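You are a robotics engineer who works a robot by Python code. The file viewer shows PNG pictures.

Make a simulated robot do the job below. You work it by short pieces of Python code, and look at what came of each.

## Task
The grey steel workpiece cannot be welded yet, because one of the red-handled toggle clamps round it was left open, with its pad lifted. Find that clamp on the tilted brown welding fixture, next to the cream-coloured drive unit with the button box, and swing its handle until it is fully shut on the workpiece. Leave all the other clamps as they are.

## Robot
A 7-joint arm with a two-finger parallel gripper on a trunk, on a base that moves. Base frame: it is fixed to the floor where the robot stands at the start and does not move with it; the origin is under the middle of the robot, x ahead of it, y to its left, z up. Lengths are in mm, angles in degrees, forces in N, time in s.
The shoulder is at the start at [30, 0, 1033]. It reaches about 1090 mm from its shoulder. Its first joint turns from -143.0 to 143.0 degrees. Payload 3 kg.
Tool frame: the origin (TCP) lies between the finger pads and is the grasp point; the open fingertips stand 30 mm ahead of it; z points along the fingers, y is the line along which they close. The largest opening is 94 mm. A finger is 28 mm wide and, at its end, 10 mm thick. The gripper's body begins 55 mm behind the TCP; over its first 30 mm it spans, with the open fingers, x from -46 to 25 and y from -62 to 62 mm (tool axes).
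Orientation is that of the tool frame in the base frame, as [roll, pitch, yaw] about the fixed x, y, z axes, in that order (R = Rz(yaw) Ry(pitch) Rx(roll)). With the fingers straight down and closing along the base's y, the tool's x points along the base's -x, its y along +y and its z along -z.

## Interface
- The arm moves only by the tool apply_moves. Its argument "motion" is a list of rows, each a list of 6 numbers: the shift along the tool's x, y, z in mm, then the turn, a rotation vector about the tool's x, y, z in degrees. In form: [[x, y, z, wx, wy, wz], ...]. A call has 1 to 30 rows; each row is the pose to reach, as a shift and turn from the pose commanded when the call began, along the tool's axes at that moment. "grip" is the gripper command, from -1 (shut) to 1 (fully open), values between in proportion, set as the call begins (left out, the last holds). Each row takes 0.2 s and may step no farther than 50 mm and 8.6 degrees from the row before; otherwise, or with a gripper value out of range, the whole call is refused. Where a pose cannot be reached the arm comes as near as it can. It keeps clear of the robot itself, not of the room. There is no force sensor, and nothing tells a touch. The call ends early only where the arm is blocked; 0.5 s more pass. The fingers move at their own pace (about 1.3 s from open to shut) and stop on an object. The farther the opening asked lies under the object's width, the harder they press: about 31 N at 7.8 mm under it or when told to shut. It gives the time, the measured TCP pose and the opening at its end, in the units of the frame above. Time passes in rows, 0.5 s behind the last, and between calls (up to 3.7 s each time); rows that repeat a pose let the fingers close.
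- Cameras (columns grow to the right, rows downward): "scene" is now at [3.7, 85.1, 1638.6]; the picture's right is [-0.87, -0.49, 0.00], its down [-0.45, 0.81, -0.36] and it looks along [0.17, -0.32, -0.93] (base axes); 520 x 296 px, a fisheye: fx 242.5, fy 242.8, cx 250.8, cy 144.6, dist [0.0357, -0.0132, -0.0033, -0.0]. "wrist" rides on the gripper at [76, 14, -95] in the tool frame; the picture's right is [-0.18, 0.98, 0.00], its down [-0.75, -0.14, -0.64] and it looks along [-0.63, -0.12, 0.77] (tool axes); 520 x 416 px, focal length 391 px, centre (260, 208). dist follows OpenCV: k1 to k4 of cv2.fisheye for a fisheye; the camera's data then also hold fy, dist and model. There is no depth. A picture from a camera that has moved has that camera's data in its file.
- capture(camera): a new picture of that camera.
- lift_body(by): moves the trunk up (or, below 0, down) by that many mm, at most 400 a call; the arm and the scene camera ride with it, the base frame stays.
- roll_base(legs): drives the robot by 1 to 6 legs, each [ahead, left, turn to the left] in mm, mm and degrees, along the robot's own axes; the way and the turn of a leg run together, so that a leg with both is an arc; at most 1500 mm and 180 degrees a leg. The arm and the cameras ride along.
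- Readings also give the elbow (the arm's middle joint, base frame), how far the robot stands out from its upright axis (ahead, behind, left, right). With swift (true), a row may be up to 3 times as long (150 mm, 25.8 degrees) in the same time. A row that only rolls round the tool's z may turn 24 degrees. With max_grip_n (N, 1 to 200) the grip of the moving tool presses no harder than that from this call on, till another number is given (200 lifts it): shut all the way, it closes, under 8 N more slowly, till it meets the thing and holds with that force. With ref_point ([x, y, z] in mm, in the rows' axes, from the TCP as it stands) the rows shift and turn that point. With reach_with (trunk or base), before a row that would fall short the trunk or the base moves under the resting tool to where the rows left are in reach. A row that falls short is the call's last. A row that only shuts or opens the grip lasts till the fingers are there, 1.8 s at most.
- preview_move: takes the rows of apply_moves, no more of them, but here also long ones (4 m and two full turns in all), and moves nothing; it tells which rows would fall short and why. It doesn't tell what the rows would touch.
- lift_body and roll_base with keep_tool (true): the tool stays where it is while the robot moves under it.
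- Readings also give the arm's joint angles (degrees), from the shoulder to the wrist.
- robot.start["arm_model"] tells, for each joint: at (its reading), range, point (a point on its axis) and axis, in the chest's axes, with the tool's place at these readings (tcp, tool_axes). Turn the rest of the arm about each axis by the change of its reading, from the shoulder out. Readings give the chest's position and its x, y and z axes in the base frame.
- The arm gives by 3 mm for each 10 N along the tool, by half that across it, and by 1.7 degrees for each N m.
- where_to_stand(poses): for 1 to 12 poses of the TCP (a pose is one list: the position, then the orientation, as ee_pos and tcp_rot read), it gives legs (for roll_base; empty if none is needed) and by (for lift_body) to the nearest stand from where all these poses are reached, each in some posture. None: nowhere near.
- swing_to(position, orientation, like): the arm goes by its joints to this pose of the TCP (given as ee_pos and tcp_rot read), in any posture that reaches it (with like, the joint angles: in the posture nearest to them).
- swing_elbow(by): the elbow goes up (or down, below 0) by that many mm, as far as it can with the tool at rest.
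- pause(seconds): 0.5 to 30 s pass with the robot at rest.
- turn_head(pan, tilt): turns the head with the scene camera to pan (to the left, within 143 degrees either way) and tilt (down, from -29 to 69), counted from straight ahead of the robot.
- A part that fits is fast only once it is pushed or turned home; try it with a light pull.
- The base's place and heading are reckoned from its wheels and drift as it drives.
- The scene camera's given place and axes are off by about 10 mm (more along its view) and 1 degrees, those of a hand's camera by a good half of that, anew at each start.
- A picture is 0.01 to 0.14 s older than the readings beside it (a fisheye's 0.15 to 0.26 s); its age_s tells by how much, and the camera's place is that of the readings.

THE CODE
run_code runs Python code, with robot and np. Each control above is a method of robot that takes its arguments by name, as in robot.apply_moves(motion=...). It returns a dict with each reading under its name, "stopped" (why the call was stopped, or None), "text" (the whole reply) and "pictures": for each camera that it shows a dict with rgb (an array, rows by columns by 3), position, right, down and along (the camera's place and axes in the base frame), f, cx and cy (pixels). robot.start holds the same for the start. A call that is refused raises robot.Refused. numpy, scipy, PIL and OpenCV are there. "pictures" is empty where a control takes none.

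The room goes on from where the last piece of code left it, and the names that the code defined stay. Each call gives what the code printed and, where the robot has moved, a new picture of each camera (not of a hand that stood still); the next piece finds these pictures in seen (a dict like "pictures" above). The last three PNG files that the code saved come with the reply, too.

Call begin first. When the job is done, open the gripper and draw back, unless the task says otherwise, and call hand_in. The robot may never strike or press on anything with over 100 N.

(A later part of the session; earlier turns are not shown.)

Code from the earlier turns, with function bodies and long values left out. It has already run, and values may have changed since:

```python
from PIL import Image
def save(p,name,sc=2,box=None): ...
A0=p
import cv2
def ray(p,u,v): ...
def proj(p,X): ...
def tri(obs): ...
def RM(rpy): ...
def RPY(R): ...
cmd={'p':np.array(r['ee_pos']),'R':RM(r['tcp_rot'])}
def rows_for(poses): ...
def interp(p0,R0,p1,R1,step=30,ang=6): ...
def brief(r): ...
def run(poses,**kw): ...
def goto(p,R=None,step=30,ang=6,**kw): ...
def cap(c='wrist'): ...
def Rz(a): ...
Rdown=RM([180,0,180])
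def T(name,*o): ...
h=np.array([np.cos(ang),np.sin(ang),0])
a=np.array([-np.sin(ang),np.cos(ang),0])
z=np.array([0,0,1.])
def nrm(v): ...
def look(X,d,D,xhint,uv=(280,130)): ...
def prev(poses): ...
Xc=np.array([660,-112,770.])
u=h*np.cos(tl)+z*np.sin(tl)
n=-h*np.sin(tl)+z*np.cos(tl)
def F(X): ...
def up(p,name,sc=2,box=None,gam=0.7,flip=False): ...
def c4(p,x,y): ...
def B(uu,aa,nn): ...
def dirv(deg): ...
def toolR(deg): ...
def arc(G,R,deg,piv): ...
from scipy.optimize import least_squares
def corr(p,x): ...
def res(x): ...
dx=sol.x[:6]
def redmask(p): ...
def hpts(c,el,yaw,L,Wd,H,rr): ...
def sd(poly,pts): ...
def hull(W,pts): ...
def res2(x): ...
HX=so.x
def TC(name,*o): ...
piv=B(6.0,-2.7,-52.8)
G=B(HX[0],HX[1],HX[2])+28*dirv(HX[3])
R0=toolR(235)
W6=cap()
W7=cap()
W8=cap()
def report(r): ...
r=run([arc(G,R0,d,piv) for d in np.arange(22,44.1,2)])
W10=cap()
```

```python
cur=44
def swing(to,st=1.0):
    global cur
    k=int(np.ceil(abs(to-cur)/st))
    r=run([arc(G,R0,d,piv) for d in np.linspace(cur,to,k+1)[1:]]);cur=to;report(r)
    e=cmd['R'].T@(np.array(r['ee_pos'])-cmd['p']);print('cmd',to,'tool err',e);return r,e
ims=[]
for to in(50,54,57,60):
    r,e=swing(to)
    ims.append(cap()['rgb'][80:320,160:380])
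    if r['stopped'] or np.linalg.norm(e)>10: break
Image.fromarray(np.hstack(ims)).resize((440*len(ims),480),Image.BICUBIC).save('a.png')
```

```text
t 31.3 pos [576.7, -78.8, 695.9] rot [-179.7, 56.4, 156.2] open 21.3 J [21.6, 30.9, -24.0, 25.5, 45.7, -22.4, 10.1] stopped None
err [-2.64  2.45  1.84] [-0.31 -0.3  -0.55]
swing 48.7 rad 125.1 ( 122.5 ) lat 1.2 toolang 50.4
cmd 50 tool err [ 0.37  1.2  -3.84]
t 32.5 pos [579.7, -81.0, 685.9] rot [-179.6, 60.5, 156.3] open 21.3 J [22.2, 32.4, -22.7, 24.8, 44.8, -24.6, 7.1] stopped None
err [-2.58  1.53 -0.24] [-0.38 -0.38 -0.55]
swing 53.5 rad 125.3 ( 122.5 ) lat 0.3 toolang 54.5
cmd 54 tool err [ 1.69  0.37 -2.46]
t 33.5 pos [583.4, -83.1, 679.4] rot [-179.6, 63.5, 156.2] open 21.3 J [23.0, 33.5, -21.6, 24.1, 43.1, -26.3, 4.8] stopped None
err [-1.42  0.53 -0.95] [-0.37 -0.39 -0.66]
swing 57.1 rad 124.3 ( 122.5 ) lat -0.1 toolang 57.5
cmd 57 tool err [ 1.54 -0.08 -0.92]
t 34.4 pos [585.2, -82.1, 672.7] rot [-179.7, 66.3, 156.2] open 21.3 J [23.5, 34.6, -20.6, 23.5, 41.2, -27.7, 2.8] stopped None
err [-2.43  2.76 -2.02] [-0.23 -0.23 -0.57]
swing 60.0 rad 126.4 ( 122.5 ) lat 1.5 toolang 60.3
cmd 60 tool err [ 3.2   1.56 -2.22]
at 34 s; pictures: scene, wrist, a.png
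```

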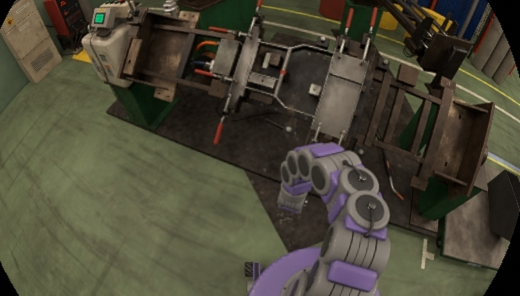

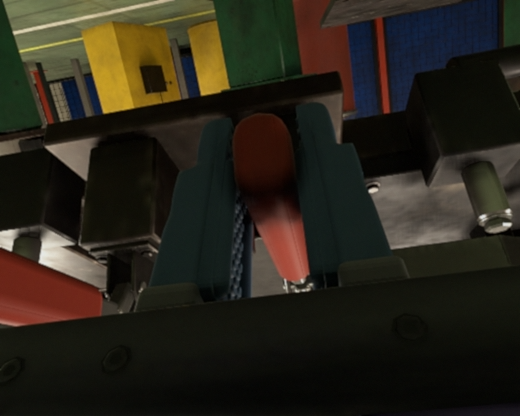

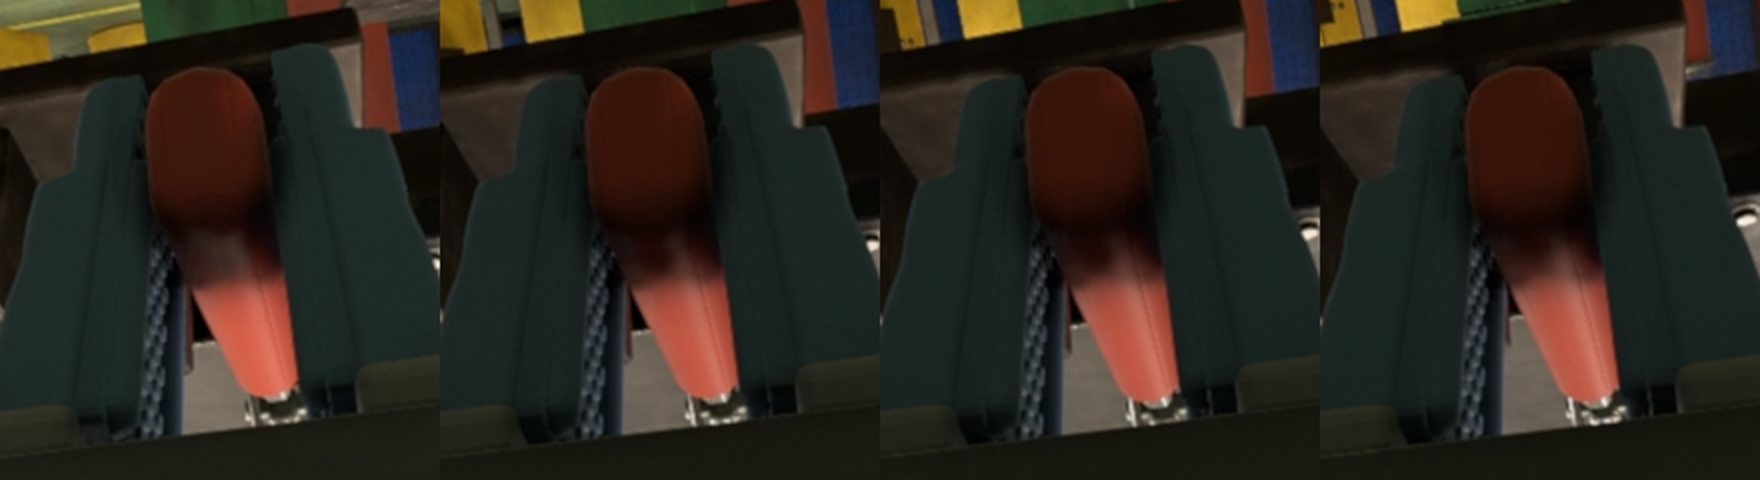

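```python
ims=[]
for to in(62,64,66):
    r,e=swing(to)
    ims.append(cap()['rgb'][80:320,160:380])
    if r['stopped'] or np.linalg.norm(e)>8: break
Image.fromarray(np.hstack(ims)).resize((440*len(ims),480),Image.BICUBIC).save('a.png')
up(cap('scene'),'b.png',6,(250,60,420,220))
```

```text
t 35.0 pos [585.6, -82.3, 672.3] rot [-179.7, 67.6, 156.2] open 21.3 J [23.8, 35.0, -20.1, 23.2, 40.2, -28.4, 2.0] stopped None
err [-4.05  3.44  1.24] [ 0.06  0.41 -0.58]
swing 60.3 rad 126.2 ( 122.5 ) lat 1.5 toolang 61.6
cmd 62 tool err [ 0.76  1.53 -5.18]
t 35.8 pos [585.4, -83.7, 672.0] rot [-179.9, 69.9, 156.1] open 21.3 J [24.0, 35.6, -19.6, 22.9, 39.0, -29.3, 1.0] stopped None
err [-6.39  2.97  4.52] [ 0.01  0.11 -0.49]
swing 60.5 rad 126.0 ( 122.5 ) lat 0.1 toolang 63.9
cmd 64 tool err [-1.84  0.17 -8.17]
at 36 s; pictures: scene, wrist, a.png, b.png
```

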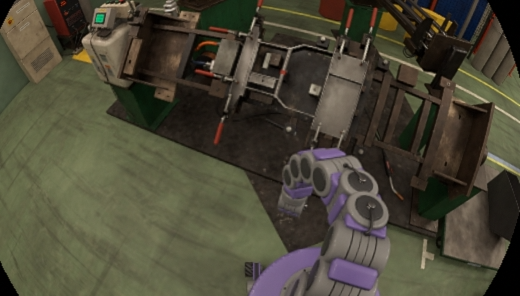

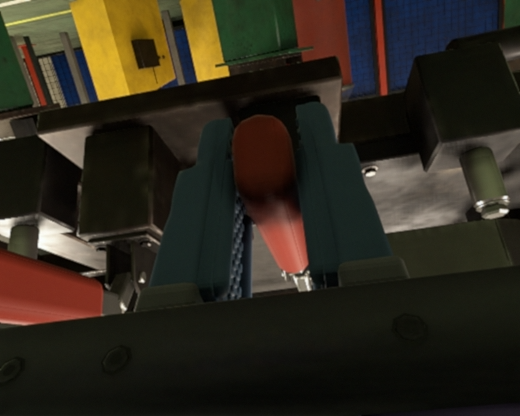

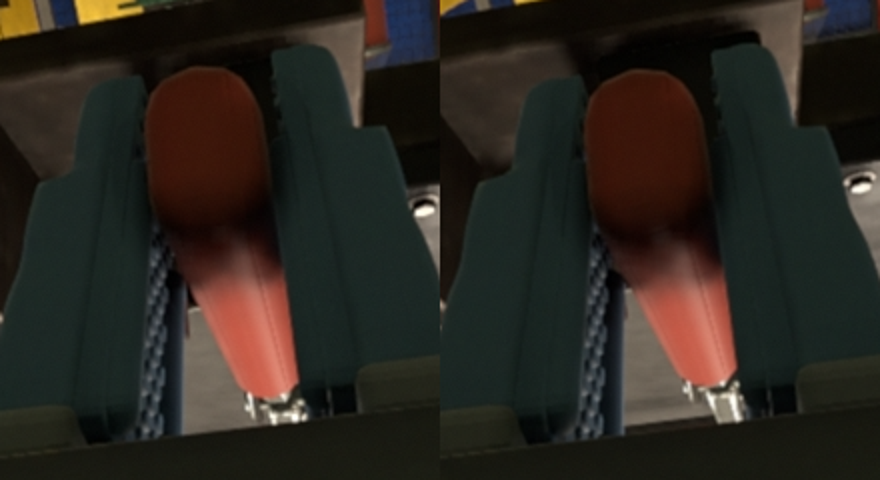

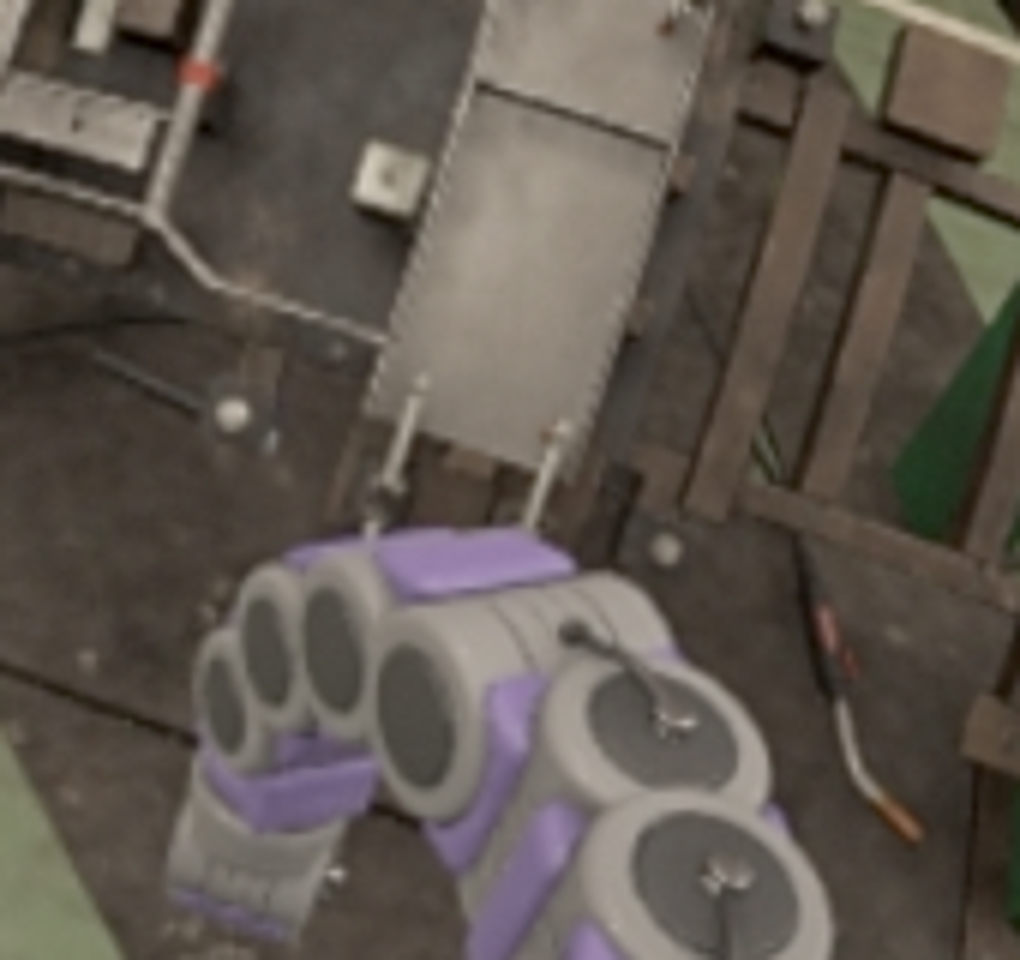

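```python
r,e=swing(61)
r=run([(cmd['p'],cmd['R'])]*4,grip=0.3)
W11=cap();up(W11,'a.png',2)
r=goto(cmd['p']-cmd['R'][:,2]*80,step=12)
W12=cap();up(W12,'b.png',2)
```

```text
t 36.7 pos [585.6, -83.8, 671.9] rot [-179.8, 67.7, 156.2] open 21.6 J [23.6, 35.0, -20.1, 23.3, 40.4, -28.4, 2.2] stopped None
err [-3.03  1.49 -0.98] [-0.35 -0.61 -0.48]
swing 60.6 rad 125.9 ( 122.5 ) lat 0.1 toolang 61.7
cmd 61 tool err [ 2.22  0.16 -2.72]
t 38.2 pos [587.6, -84.7, 673.8] rot [-179.1, 67.1, 157.4] open 61.3 J [23.6, 34.8, -20.1, 23.4, 39.9, -28.1, 2.0] stopped None
err [-1.03  0.59  0.92] [-0.36  0.05  0.07]
t 40.1 pos [519.0, -55.9, 705.1] rot [-179.3, 67.2, 157.1] open 61.3 J [19.1, 33.5, -29.3, 27.1, 60.6, -28.8, 16.8] stopped None
err [-2.1   0.03  0.96] [-0.33 -0.08 -0.04]
at 40 s; pictures: scene, wrist, a.png, b.png
```

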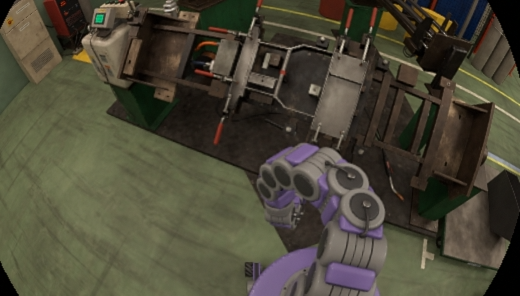

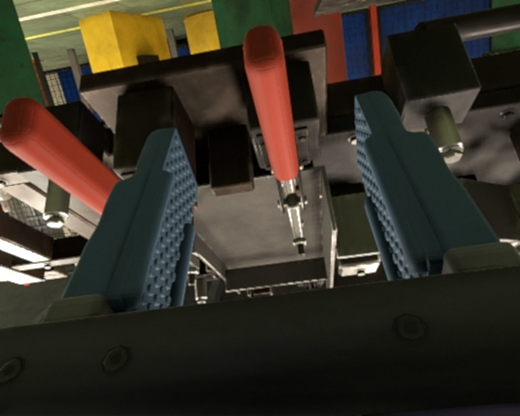

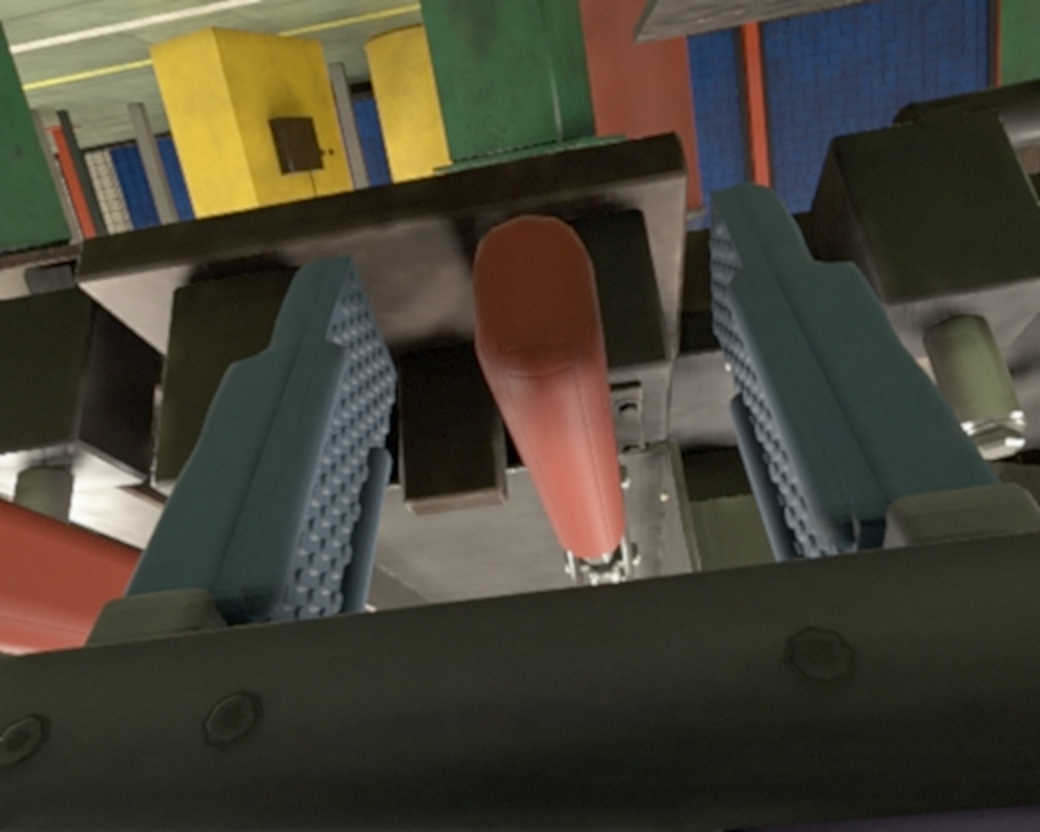

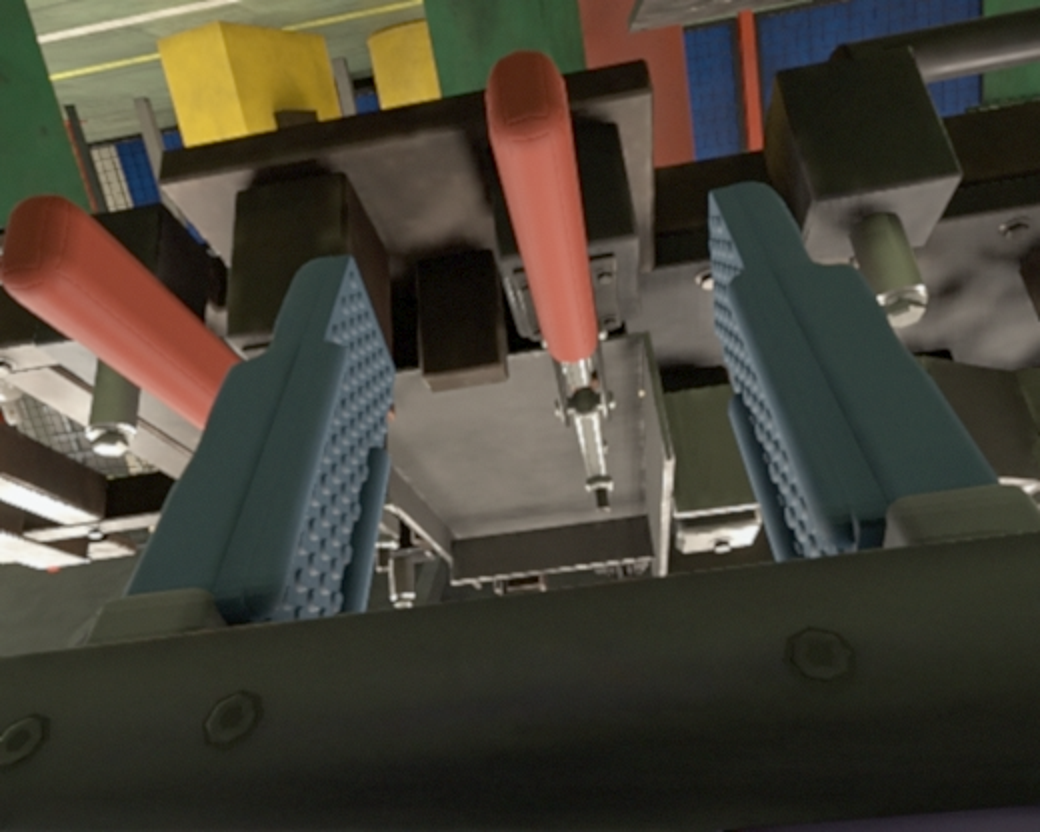

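```python
r=goto(cmd['p']+np.array([0,0,90]),toolR(275),step=20,ang=4,grip=1)
r=goto(G-R0[:,2]*125,R0,step=20,ang=4)
V1=cap();up(V1,'a.png',2)
p3,R3=look(Xc,-a*0.75-z*0.55+h*0.35,300,-z)
r=goto(p3+np.array([-50,0,70]),R3)
r=goto(p3,R3)
V2=cap();up(V2,'b.png',2)
p4,R4=look(Xc+np.array([0,0,-15]),-a*0.85-z*0.4+h*0.35,300,-z)
r=goto(p4,R4)
V3=cap();up(V3,'c.png',2)
```

```text
t 41.7 pos [519.7, -54.9, 793.8] rot [-179.7, 46.3, 156.6] open 94.1 J [2.4, 23.3, -28.7, 33.1, 39.0, -16.4, 47.9] stopped None
err [-1.4   1.03 -0.34] [-0.31 -0.19 -0.12]
t 44.3 pos [574.1, -79.2, 923.7] rot [-180.0, 6.1, 156.5] open 94.1 J [2.1, 16.6, 6.4, 23.7, -19.3, 10.0, 27.4] stopped None
err [-1.41  0.39  2.19] [-0.04 -0.09  0.  ]
t 47.2 pos [593.9, 27.9, 958.8] rot [177.5, 27.9, 91.4] open 94.1 J [12.4, 17.4, -25.6, 17.3, 3.2, 19.4, 115.2] stopped None
err [-1.28  1.2   1.38] [-0.18  0.03 -0.14]
t 48.3 pos [642.6, 25.3, 887.9] rot [177.6, 27.9, 91.5] open 94.1 J [19.3, 24.0, -25.6, 11.4, -12.8, 22.5, 123.2] stopped None
err [-2.58 -1.4   0.48] [-0.18  0.12 -0.08]
t 49.3 pos [650.1, 47.0, 848.1] rot [177.5, 38.0, 88.6] open 94.1 J [15.2, 29.7, -24.3, 7.0, -31.5, 28.3, 132.9] stopped None
err [-1.84  1.35  1.86] [-0.19  0.04 -0.31]
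at 49 s; pictures: scene, wrist, a.png, b.png, c.png
```

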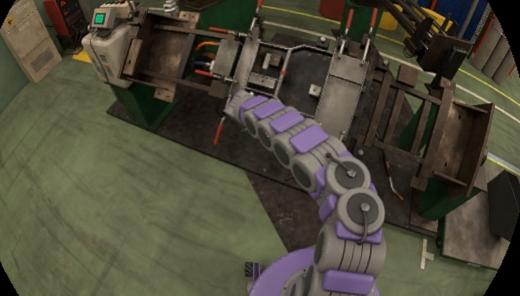

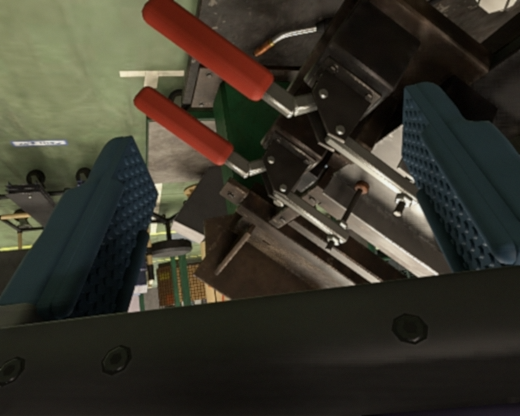

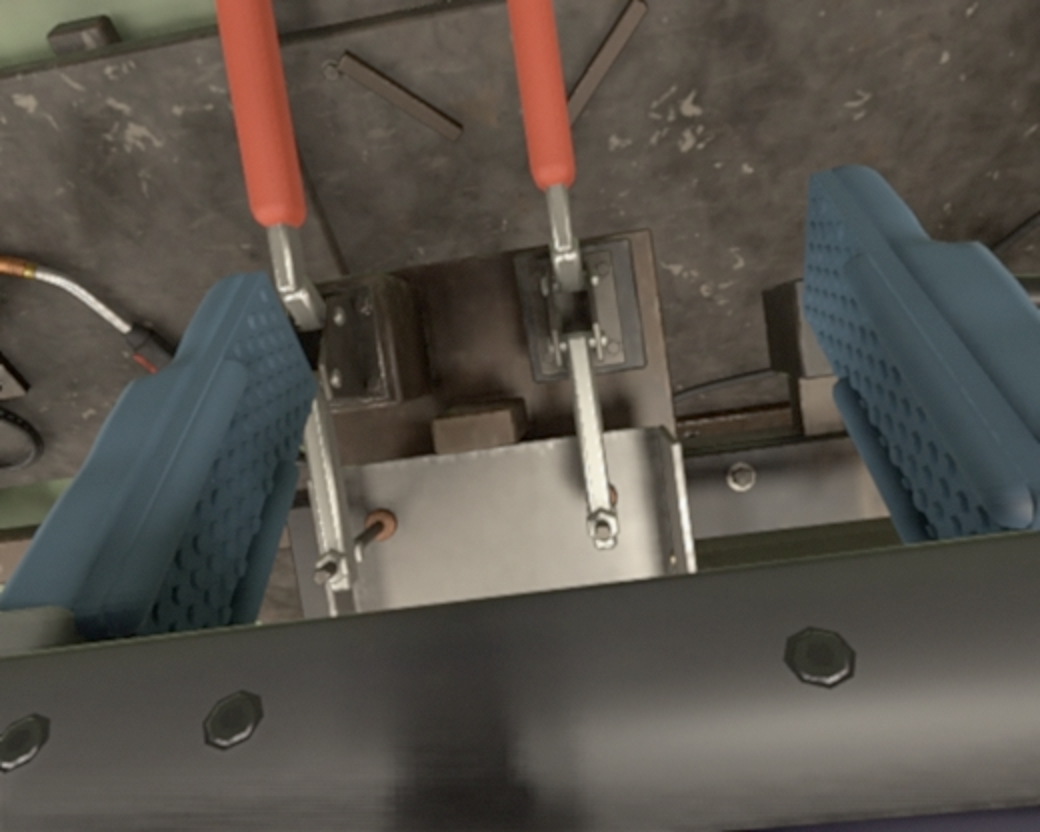

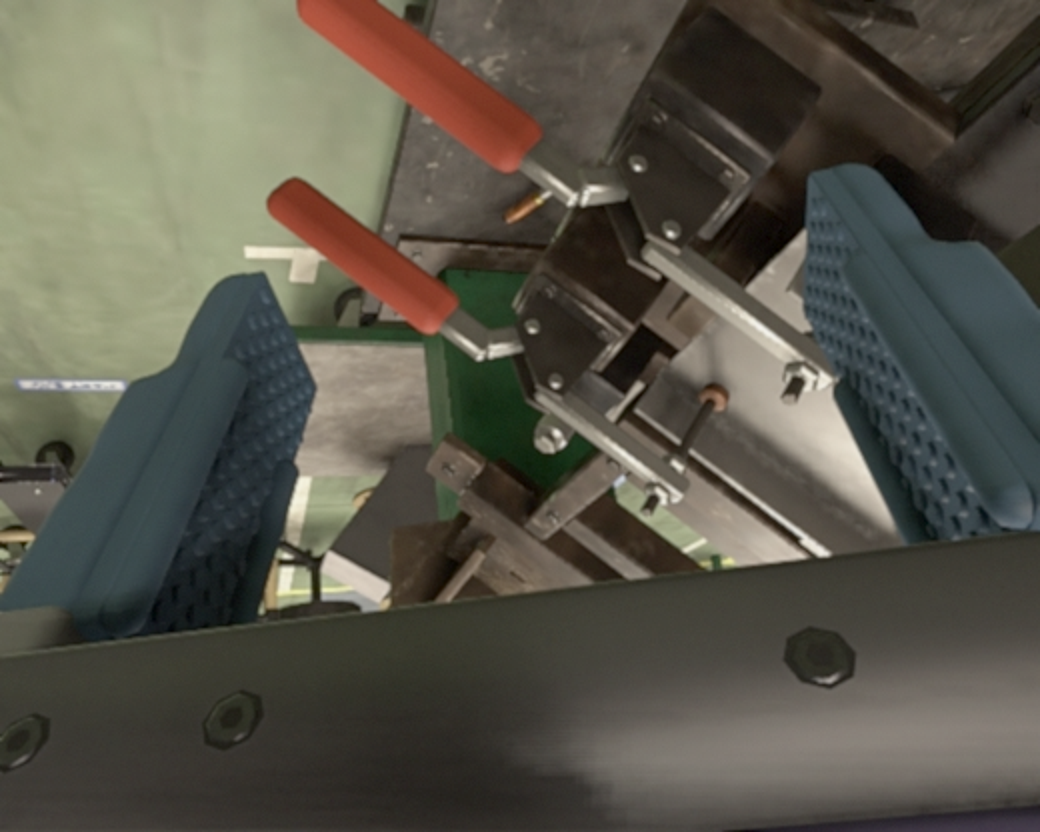

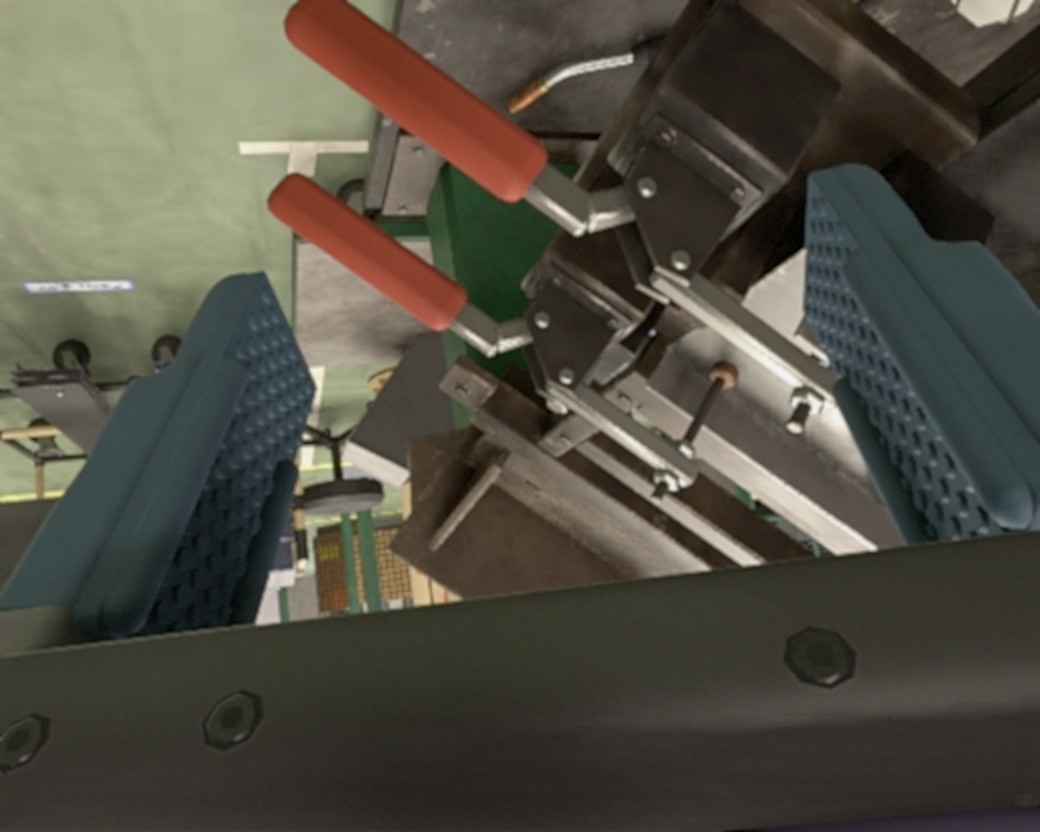

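```python
r=goto(cmd['p']+np.array([-70,0,130]))
r=goto([520,-130,1000],Rdown)
r=goto([560,-200,990],Rdown)
V4=cap();up(V4,'a.png',2)
Ws=[corr(W,dx) for W in (V1,V2,V3,V4)]
cont=[]
for W in Ws:
    m=cv2.morphologyEx(redmask(W).astype(np.uint8),cv2.MORPH_OPEN,np.ones((3,3)))
    cs,_=cv2.findContours(m,cv2.RETR_EXTERNAL,cv2.CHAIN_APPROX_NONE)
    c=np.concatenate([c[:,0] for c in cs if len(c)>60]).astype(float)+0.5
    cont.append(c[c[:,1]>2][::2])
f=lambda y:res2(np.r_[y,HX[8:]])
y0=np.r_[-85.5,-2.7,-29,180,HX[4:8]]
so=least_squares(f,y0,loss='cauchy',jac=lambda x:np.stack([(f(x+0.05*e)-f(x-0.05*e))/0.1 for e in np.eye(8)],1),max_nfev=40)
print('worked clamp',so.x[:4],'neighbour',so.x[4:],'neighbour before',HX[4:8],np.median(abs(so.fun)))
```

```text
t 50.9 pos [577.7, 46.1, 976.5] rot [177.6, 37.9, 88.8] open 94.1 J [9.5, 17.9, -27.0, 15.9, -3.6, 23.5, 125.4] stopped None
err [-4.24  0.45  0.26] [-0.08  0.11 -0.17]
t 55.2 pos [520.2, -129.4, 1002.6] rot [-179.8, 0.0, -179.8] open 94.1 J [1.3, 12.3, 16.4, 23.8, -35.5, 16.2, 2.4] stopped None
err [0.2 0.6 2.6] [-0.2 -0.   0.2]
t 56.4 pos [559.3, -199.1, 990.0] rot [-179.9, 0.0, -179.8] open 94.1 J [-1.7, 15.2, 20.8, 18.4, -33.5, 19.2, -11.3] stopped None
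err [-0.7  0.9  0. ] [-0.1 -0.   0.2]
worked clamp [-85.23  -2.85 -34.76 180.27] neighbour [ -84.54 -113.38  -17.22  181.76] neighbour before [ -85.51 -113.92  -14.93  180.06] 2.0547242439187055
at 56 s; pictures: scene, wrist, a.png
```

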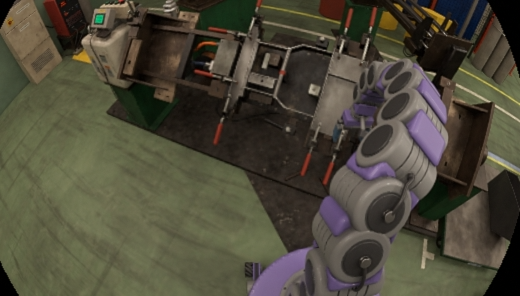

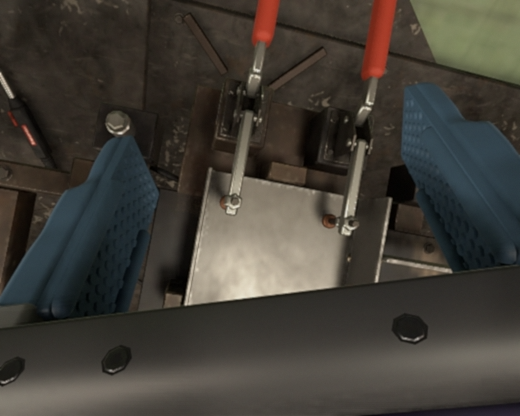

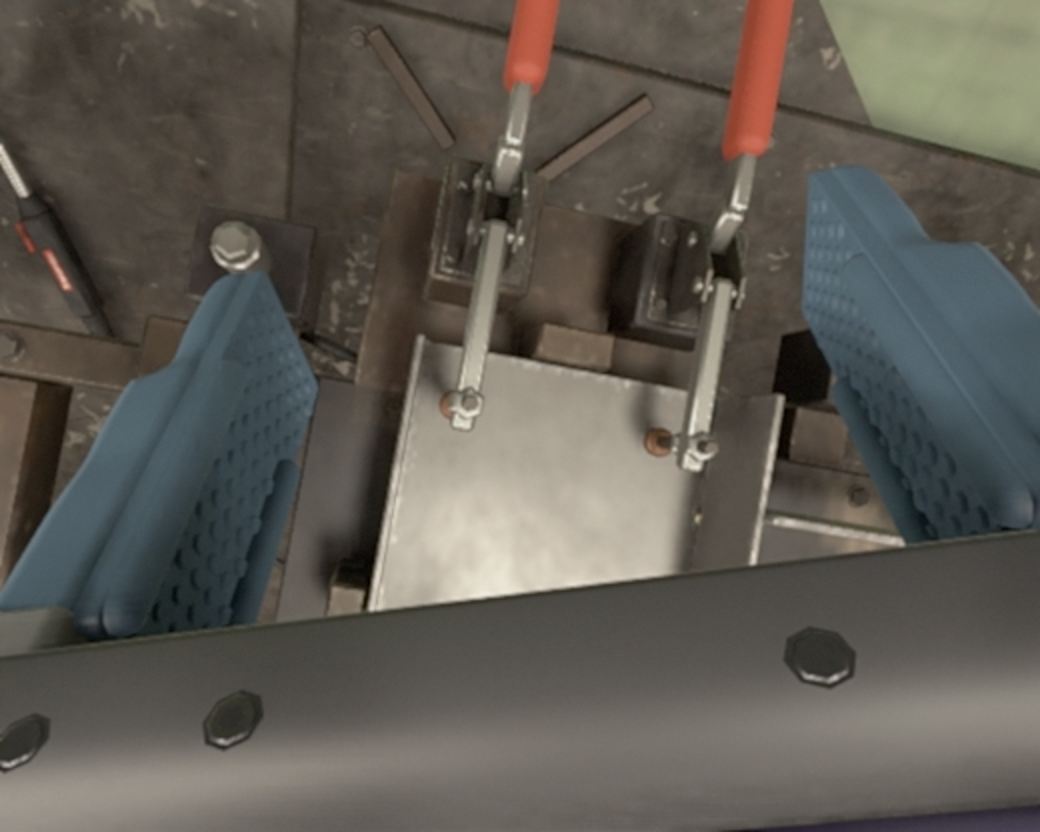

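```python
TC('pad',(V4,657,442),(V1,606,496))
TC('nb pad',(V4,455,405),(V1,381,525),(V2,713,397),(V3,724,375))
TC('spindle top',(V4,711,448),(V1,603,535),(V2,790,397),(V3,795,427))
TC('nb spindle top',(V4,469,402),(V1,322,574),(V2,647,510),(V3,657,497))
def redmask2(p):
    x=p['rgb'].astype(float);return ((x[...,0]-x[...,1]>0.42*x[...,0])&(x[...,0]>45)&(x[...,1]-x[...,2]<0.15*x[...,0]))
def conts(Ws):
    out=[]
    for W in Ws:
        m=cv2.morphologyEx(redmask2(W).astype(np.uint8),cv2.MORPH_OPEN,np.ones((3,3)))
        cs,_=cv2.findContours(m,cv2.RETR_EXTERNAL,cv2.CHAIN_APPROX_NONE)
        c=np.concatenate([c[:,0] for c in cs if cv2.contourArea(c)>500]).astype(float)+0.5
        out.append(c[c[:,1]>2][::2])
    return out
Ws=[corr(W,dx) for W in (V1,V2,V3,V4)];cont=conts(Ws)
x0=np.r_[-85.5,-2.7,-30,180,HX[4:8],0,108,19,23,7]
so=least_squares(res2,x0,loss='soft_l1',jac=lambda x:np.stack([(res2(x+0.05*e)-res2(x-0.05*e))/0.1 for e in np.eye(13)],1),max_nfev=60)
Y=so.x;print(Y,np.median(abs(so.fun)))
ims=[]
for W,c in zip(Ws,cont):
    im=W['rgb'].copy()
    for pts in(hpts(Y[0:3],Y[3],Y[8],*Y[9:13]),hpts(Y[4:7],Y[7],Y[8],*Y[9:13])):
        cv2.polylines(im,[np.round(hull(W,pts)-0.5).astype(np.int32)],True,(0,255,0),1)
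    ims.append(im)
Image.fromarray(np.vstack([np.hstack(ims[:2]),np.hstack(ims[2:])])).save('a.png')
up(V4,'b.png',6,(200,150,400,270))
```

```text
pad [ 781.27 -168.56  773.26] [109.61  -2.28 -93.61] [2.48 2.48]
nb pad [ 729.77 -269.9   779.47] [ 108.53 -115.74  -84.45] [1.65 2.1  1.61 1.09]
spindle top [ 733.23 -149.24  832.26] [109.25  -3.72 -15.12] [2.04 2.08 1.61 1.38]
nb spindle top [ 679.45 -248.24  842.59] [ 108.6  -115.95   -0.87] [1.91 1.49 1.   1.38]
[ -83.99   -3.12  -33.69  178.4   -83.8  -113.53  -16.55  177.47   -2.41
  105.74   18.99   19.53    6.08] 1.5419140351373066
at 56 s; pictures: a.png, b.png
```

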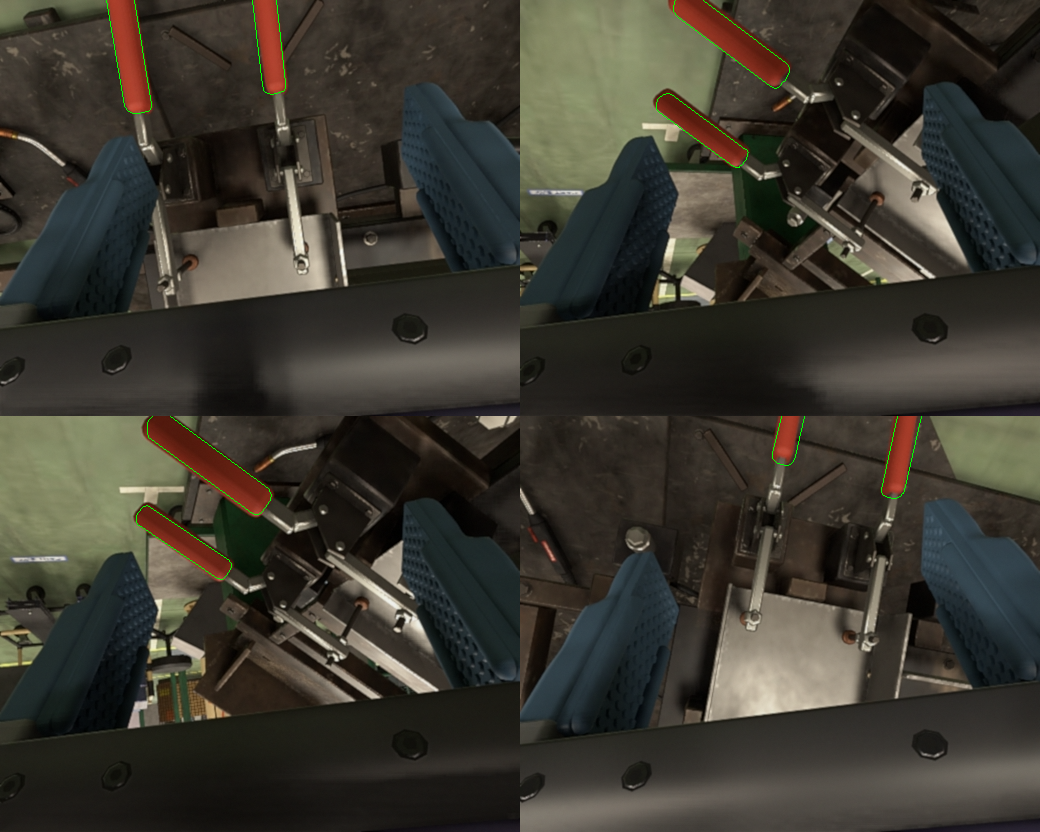

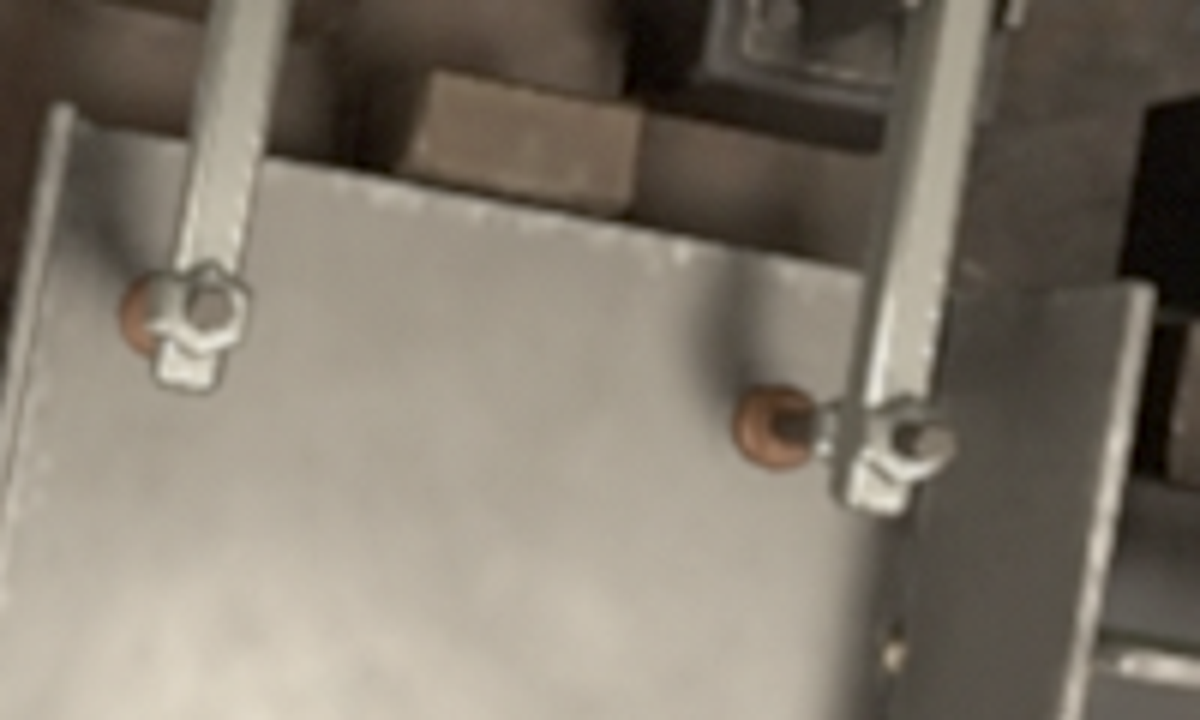

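```python
r=goto([440,-260,1040],Rdown)
robot.turn_head(pan=0,tilt=45)
robot.pause(seconds=2)
Z=cap('scene');up(Z,'a.png',4,(170,20,420,250),gam=0.8);up(A0,'b.png',4,(170,20,420,250),gam=0.8)
```

```text
t 57.9 pos [437.6, -259.2, 1039.8] rot [-179.9, 0.1, -179.8] open 94.1 J [15.6, 9.4, 21.7, 24.6, -47.1, 18.6, -8.8] stopped None
err [-2.4  0.8 -0.2] [-0.1 -0.1  0.2]
at 61 s; pictures: scene, wrist, a.png, b.png
```

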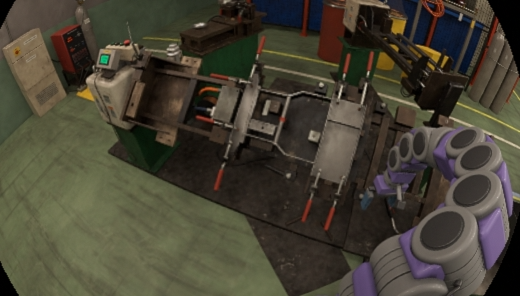

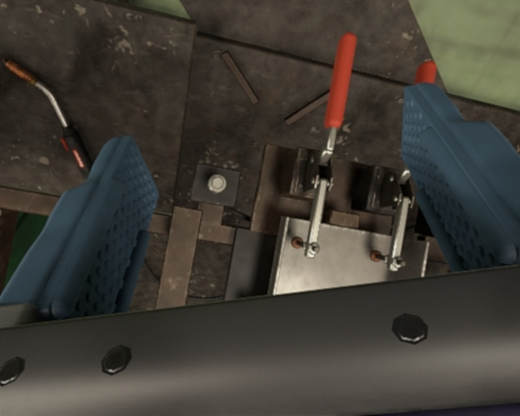

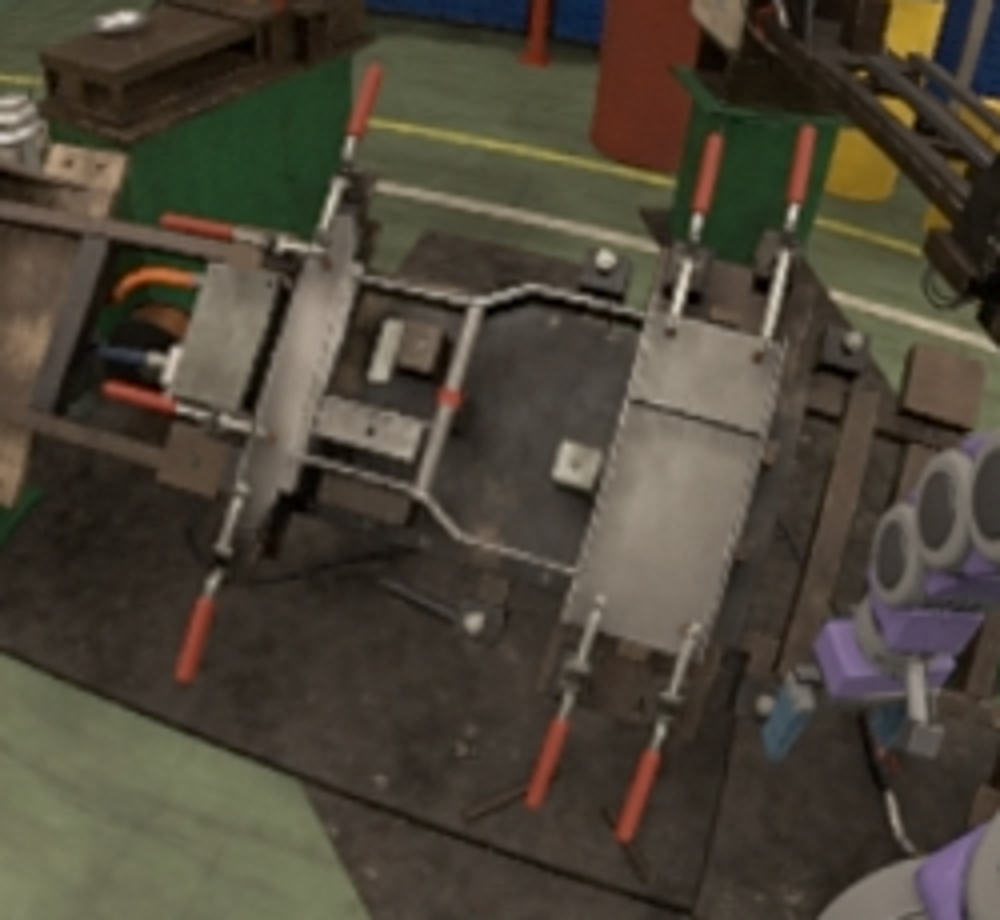

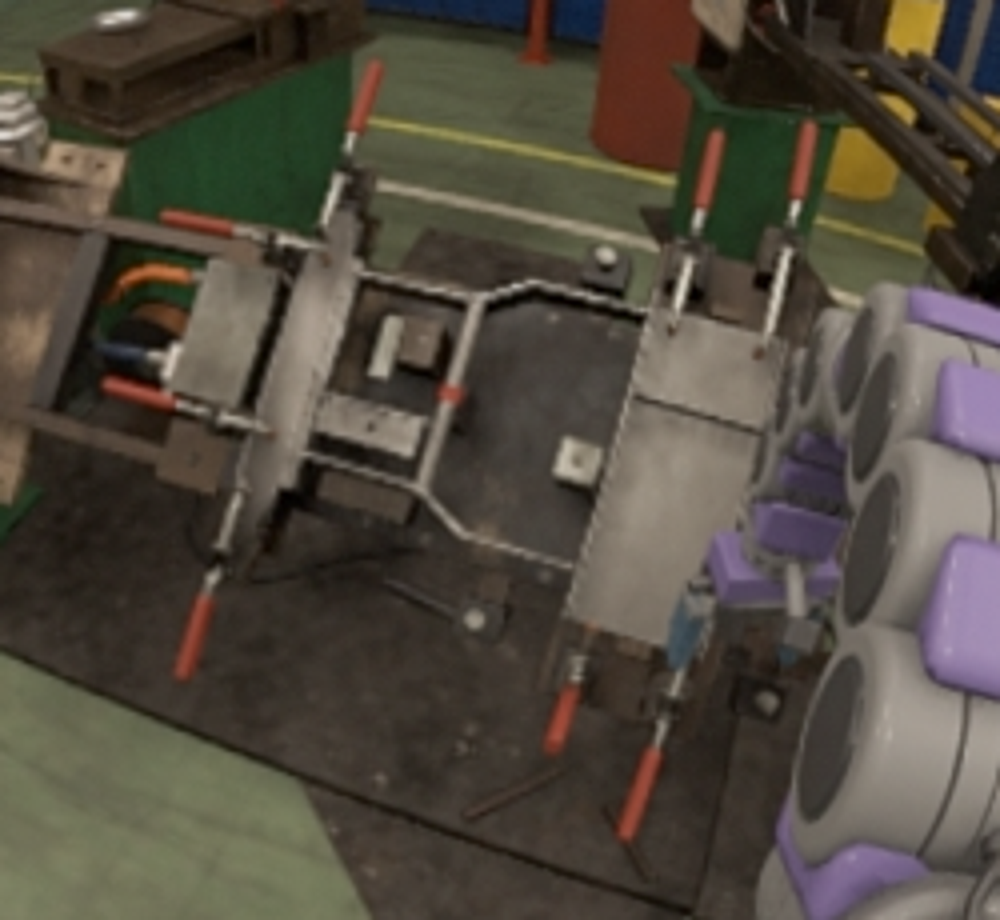

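Request:
hand_in()

```text
Handed in.
```

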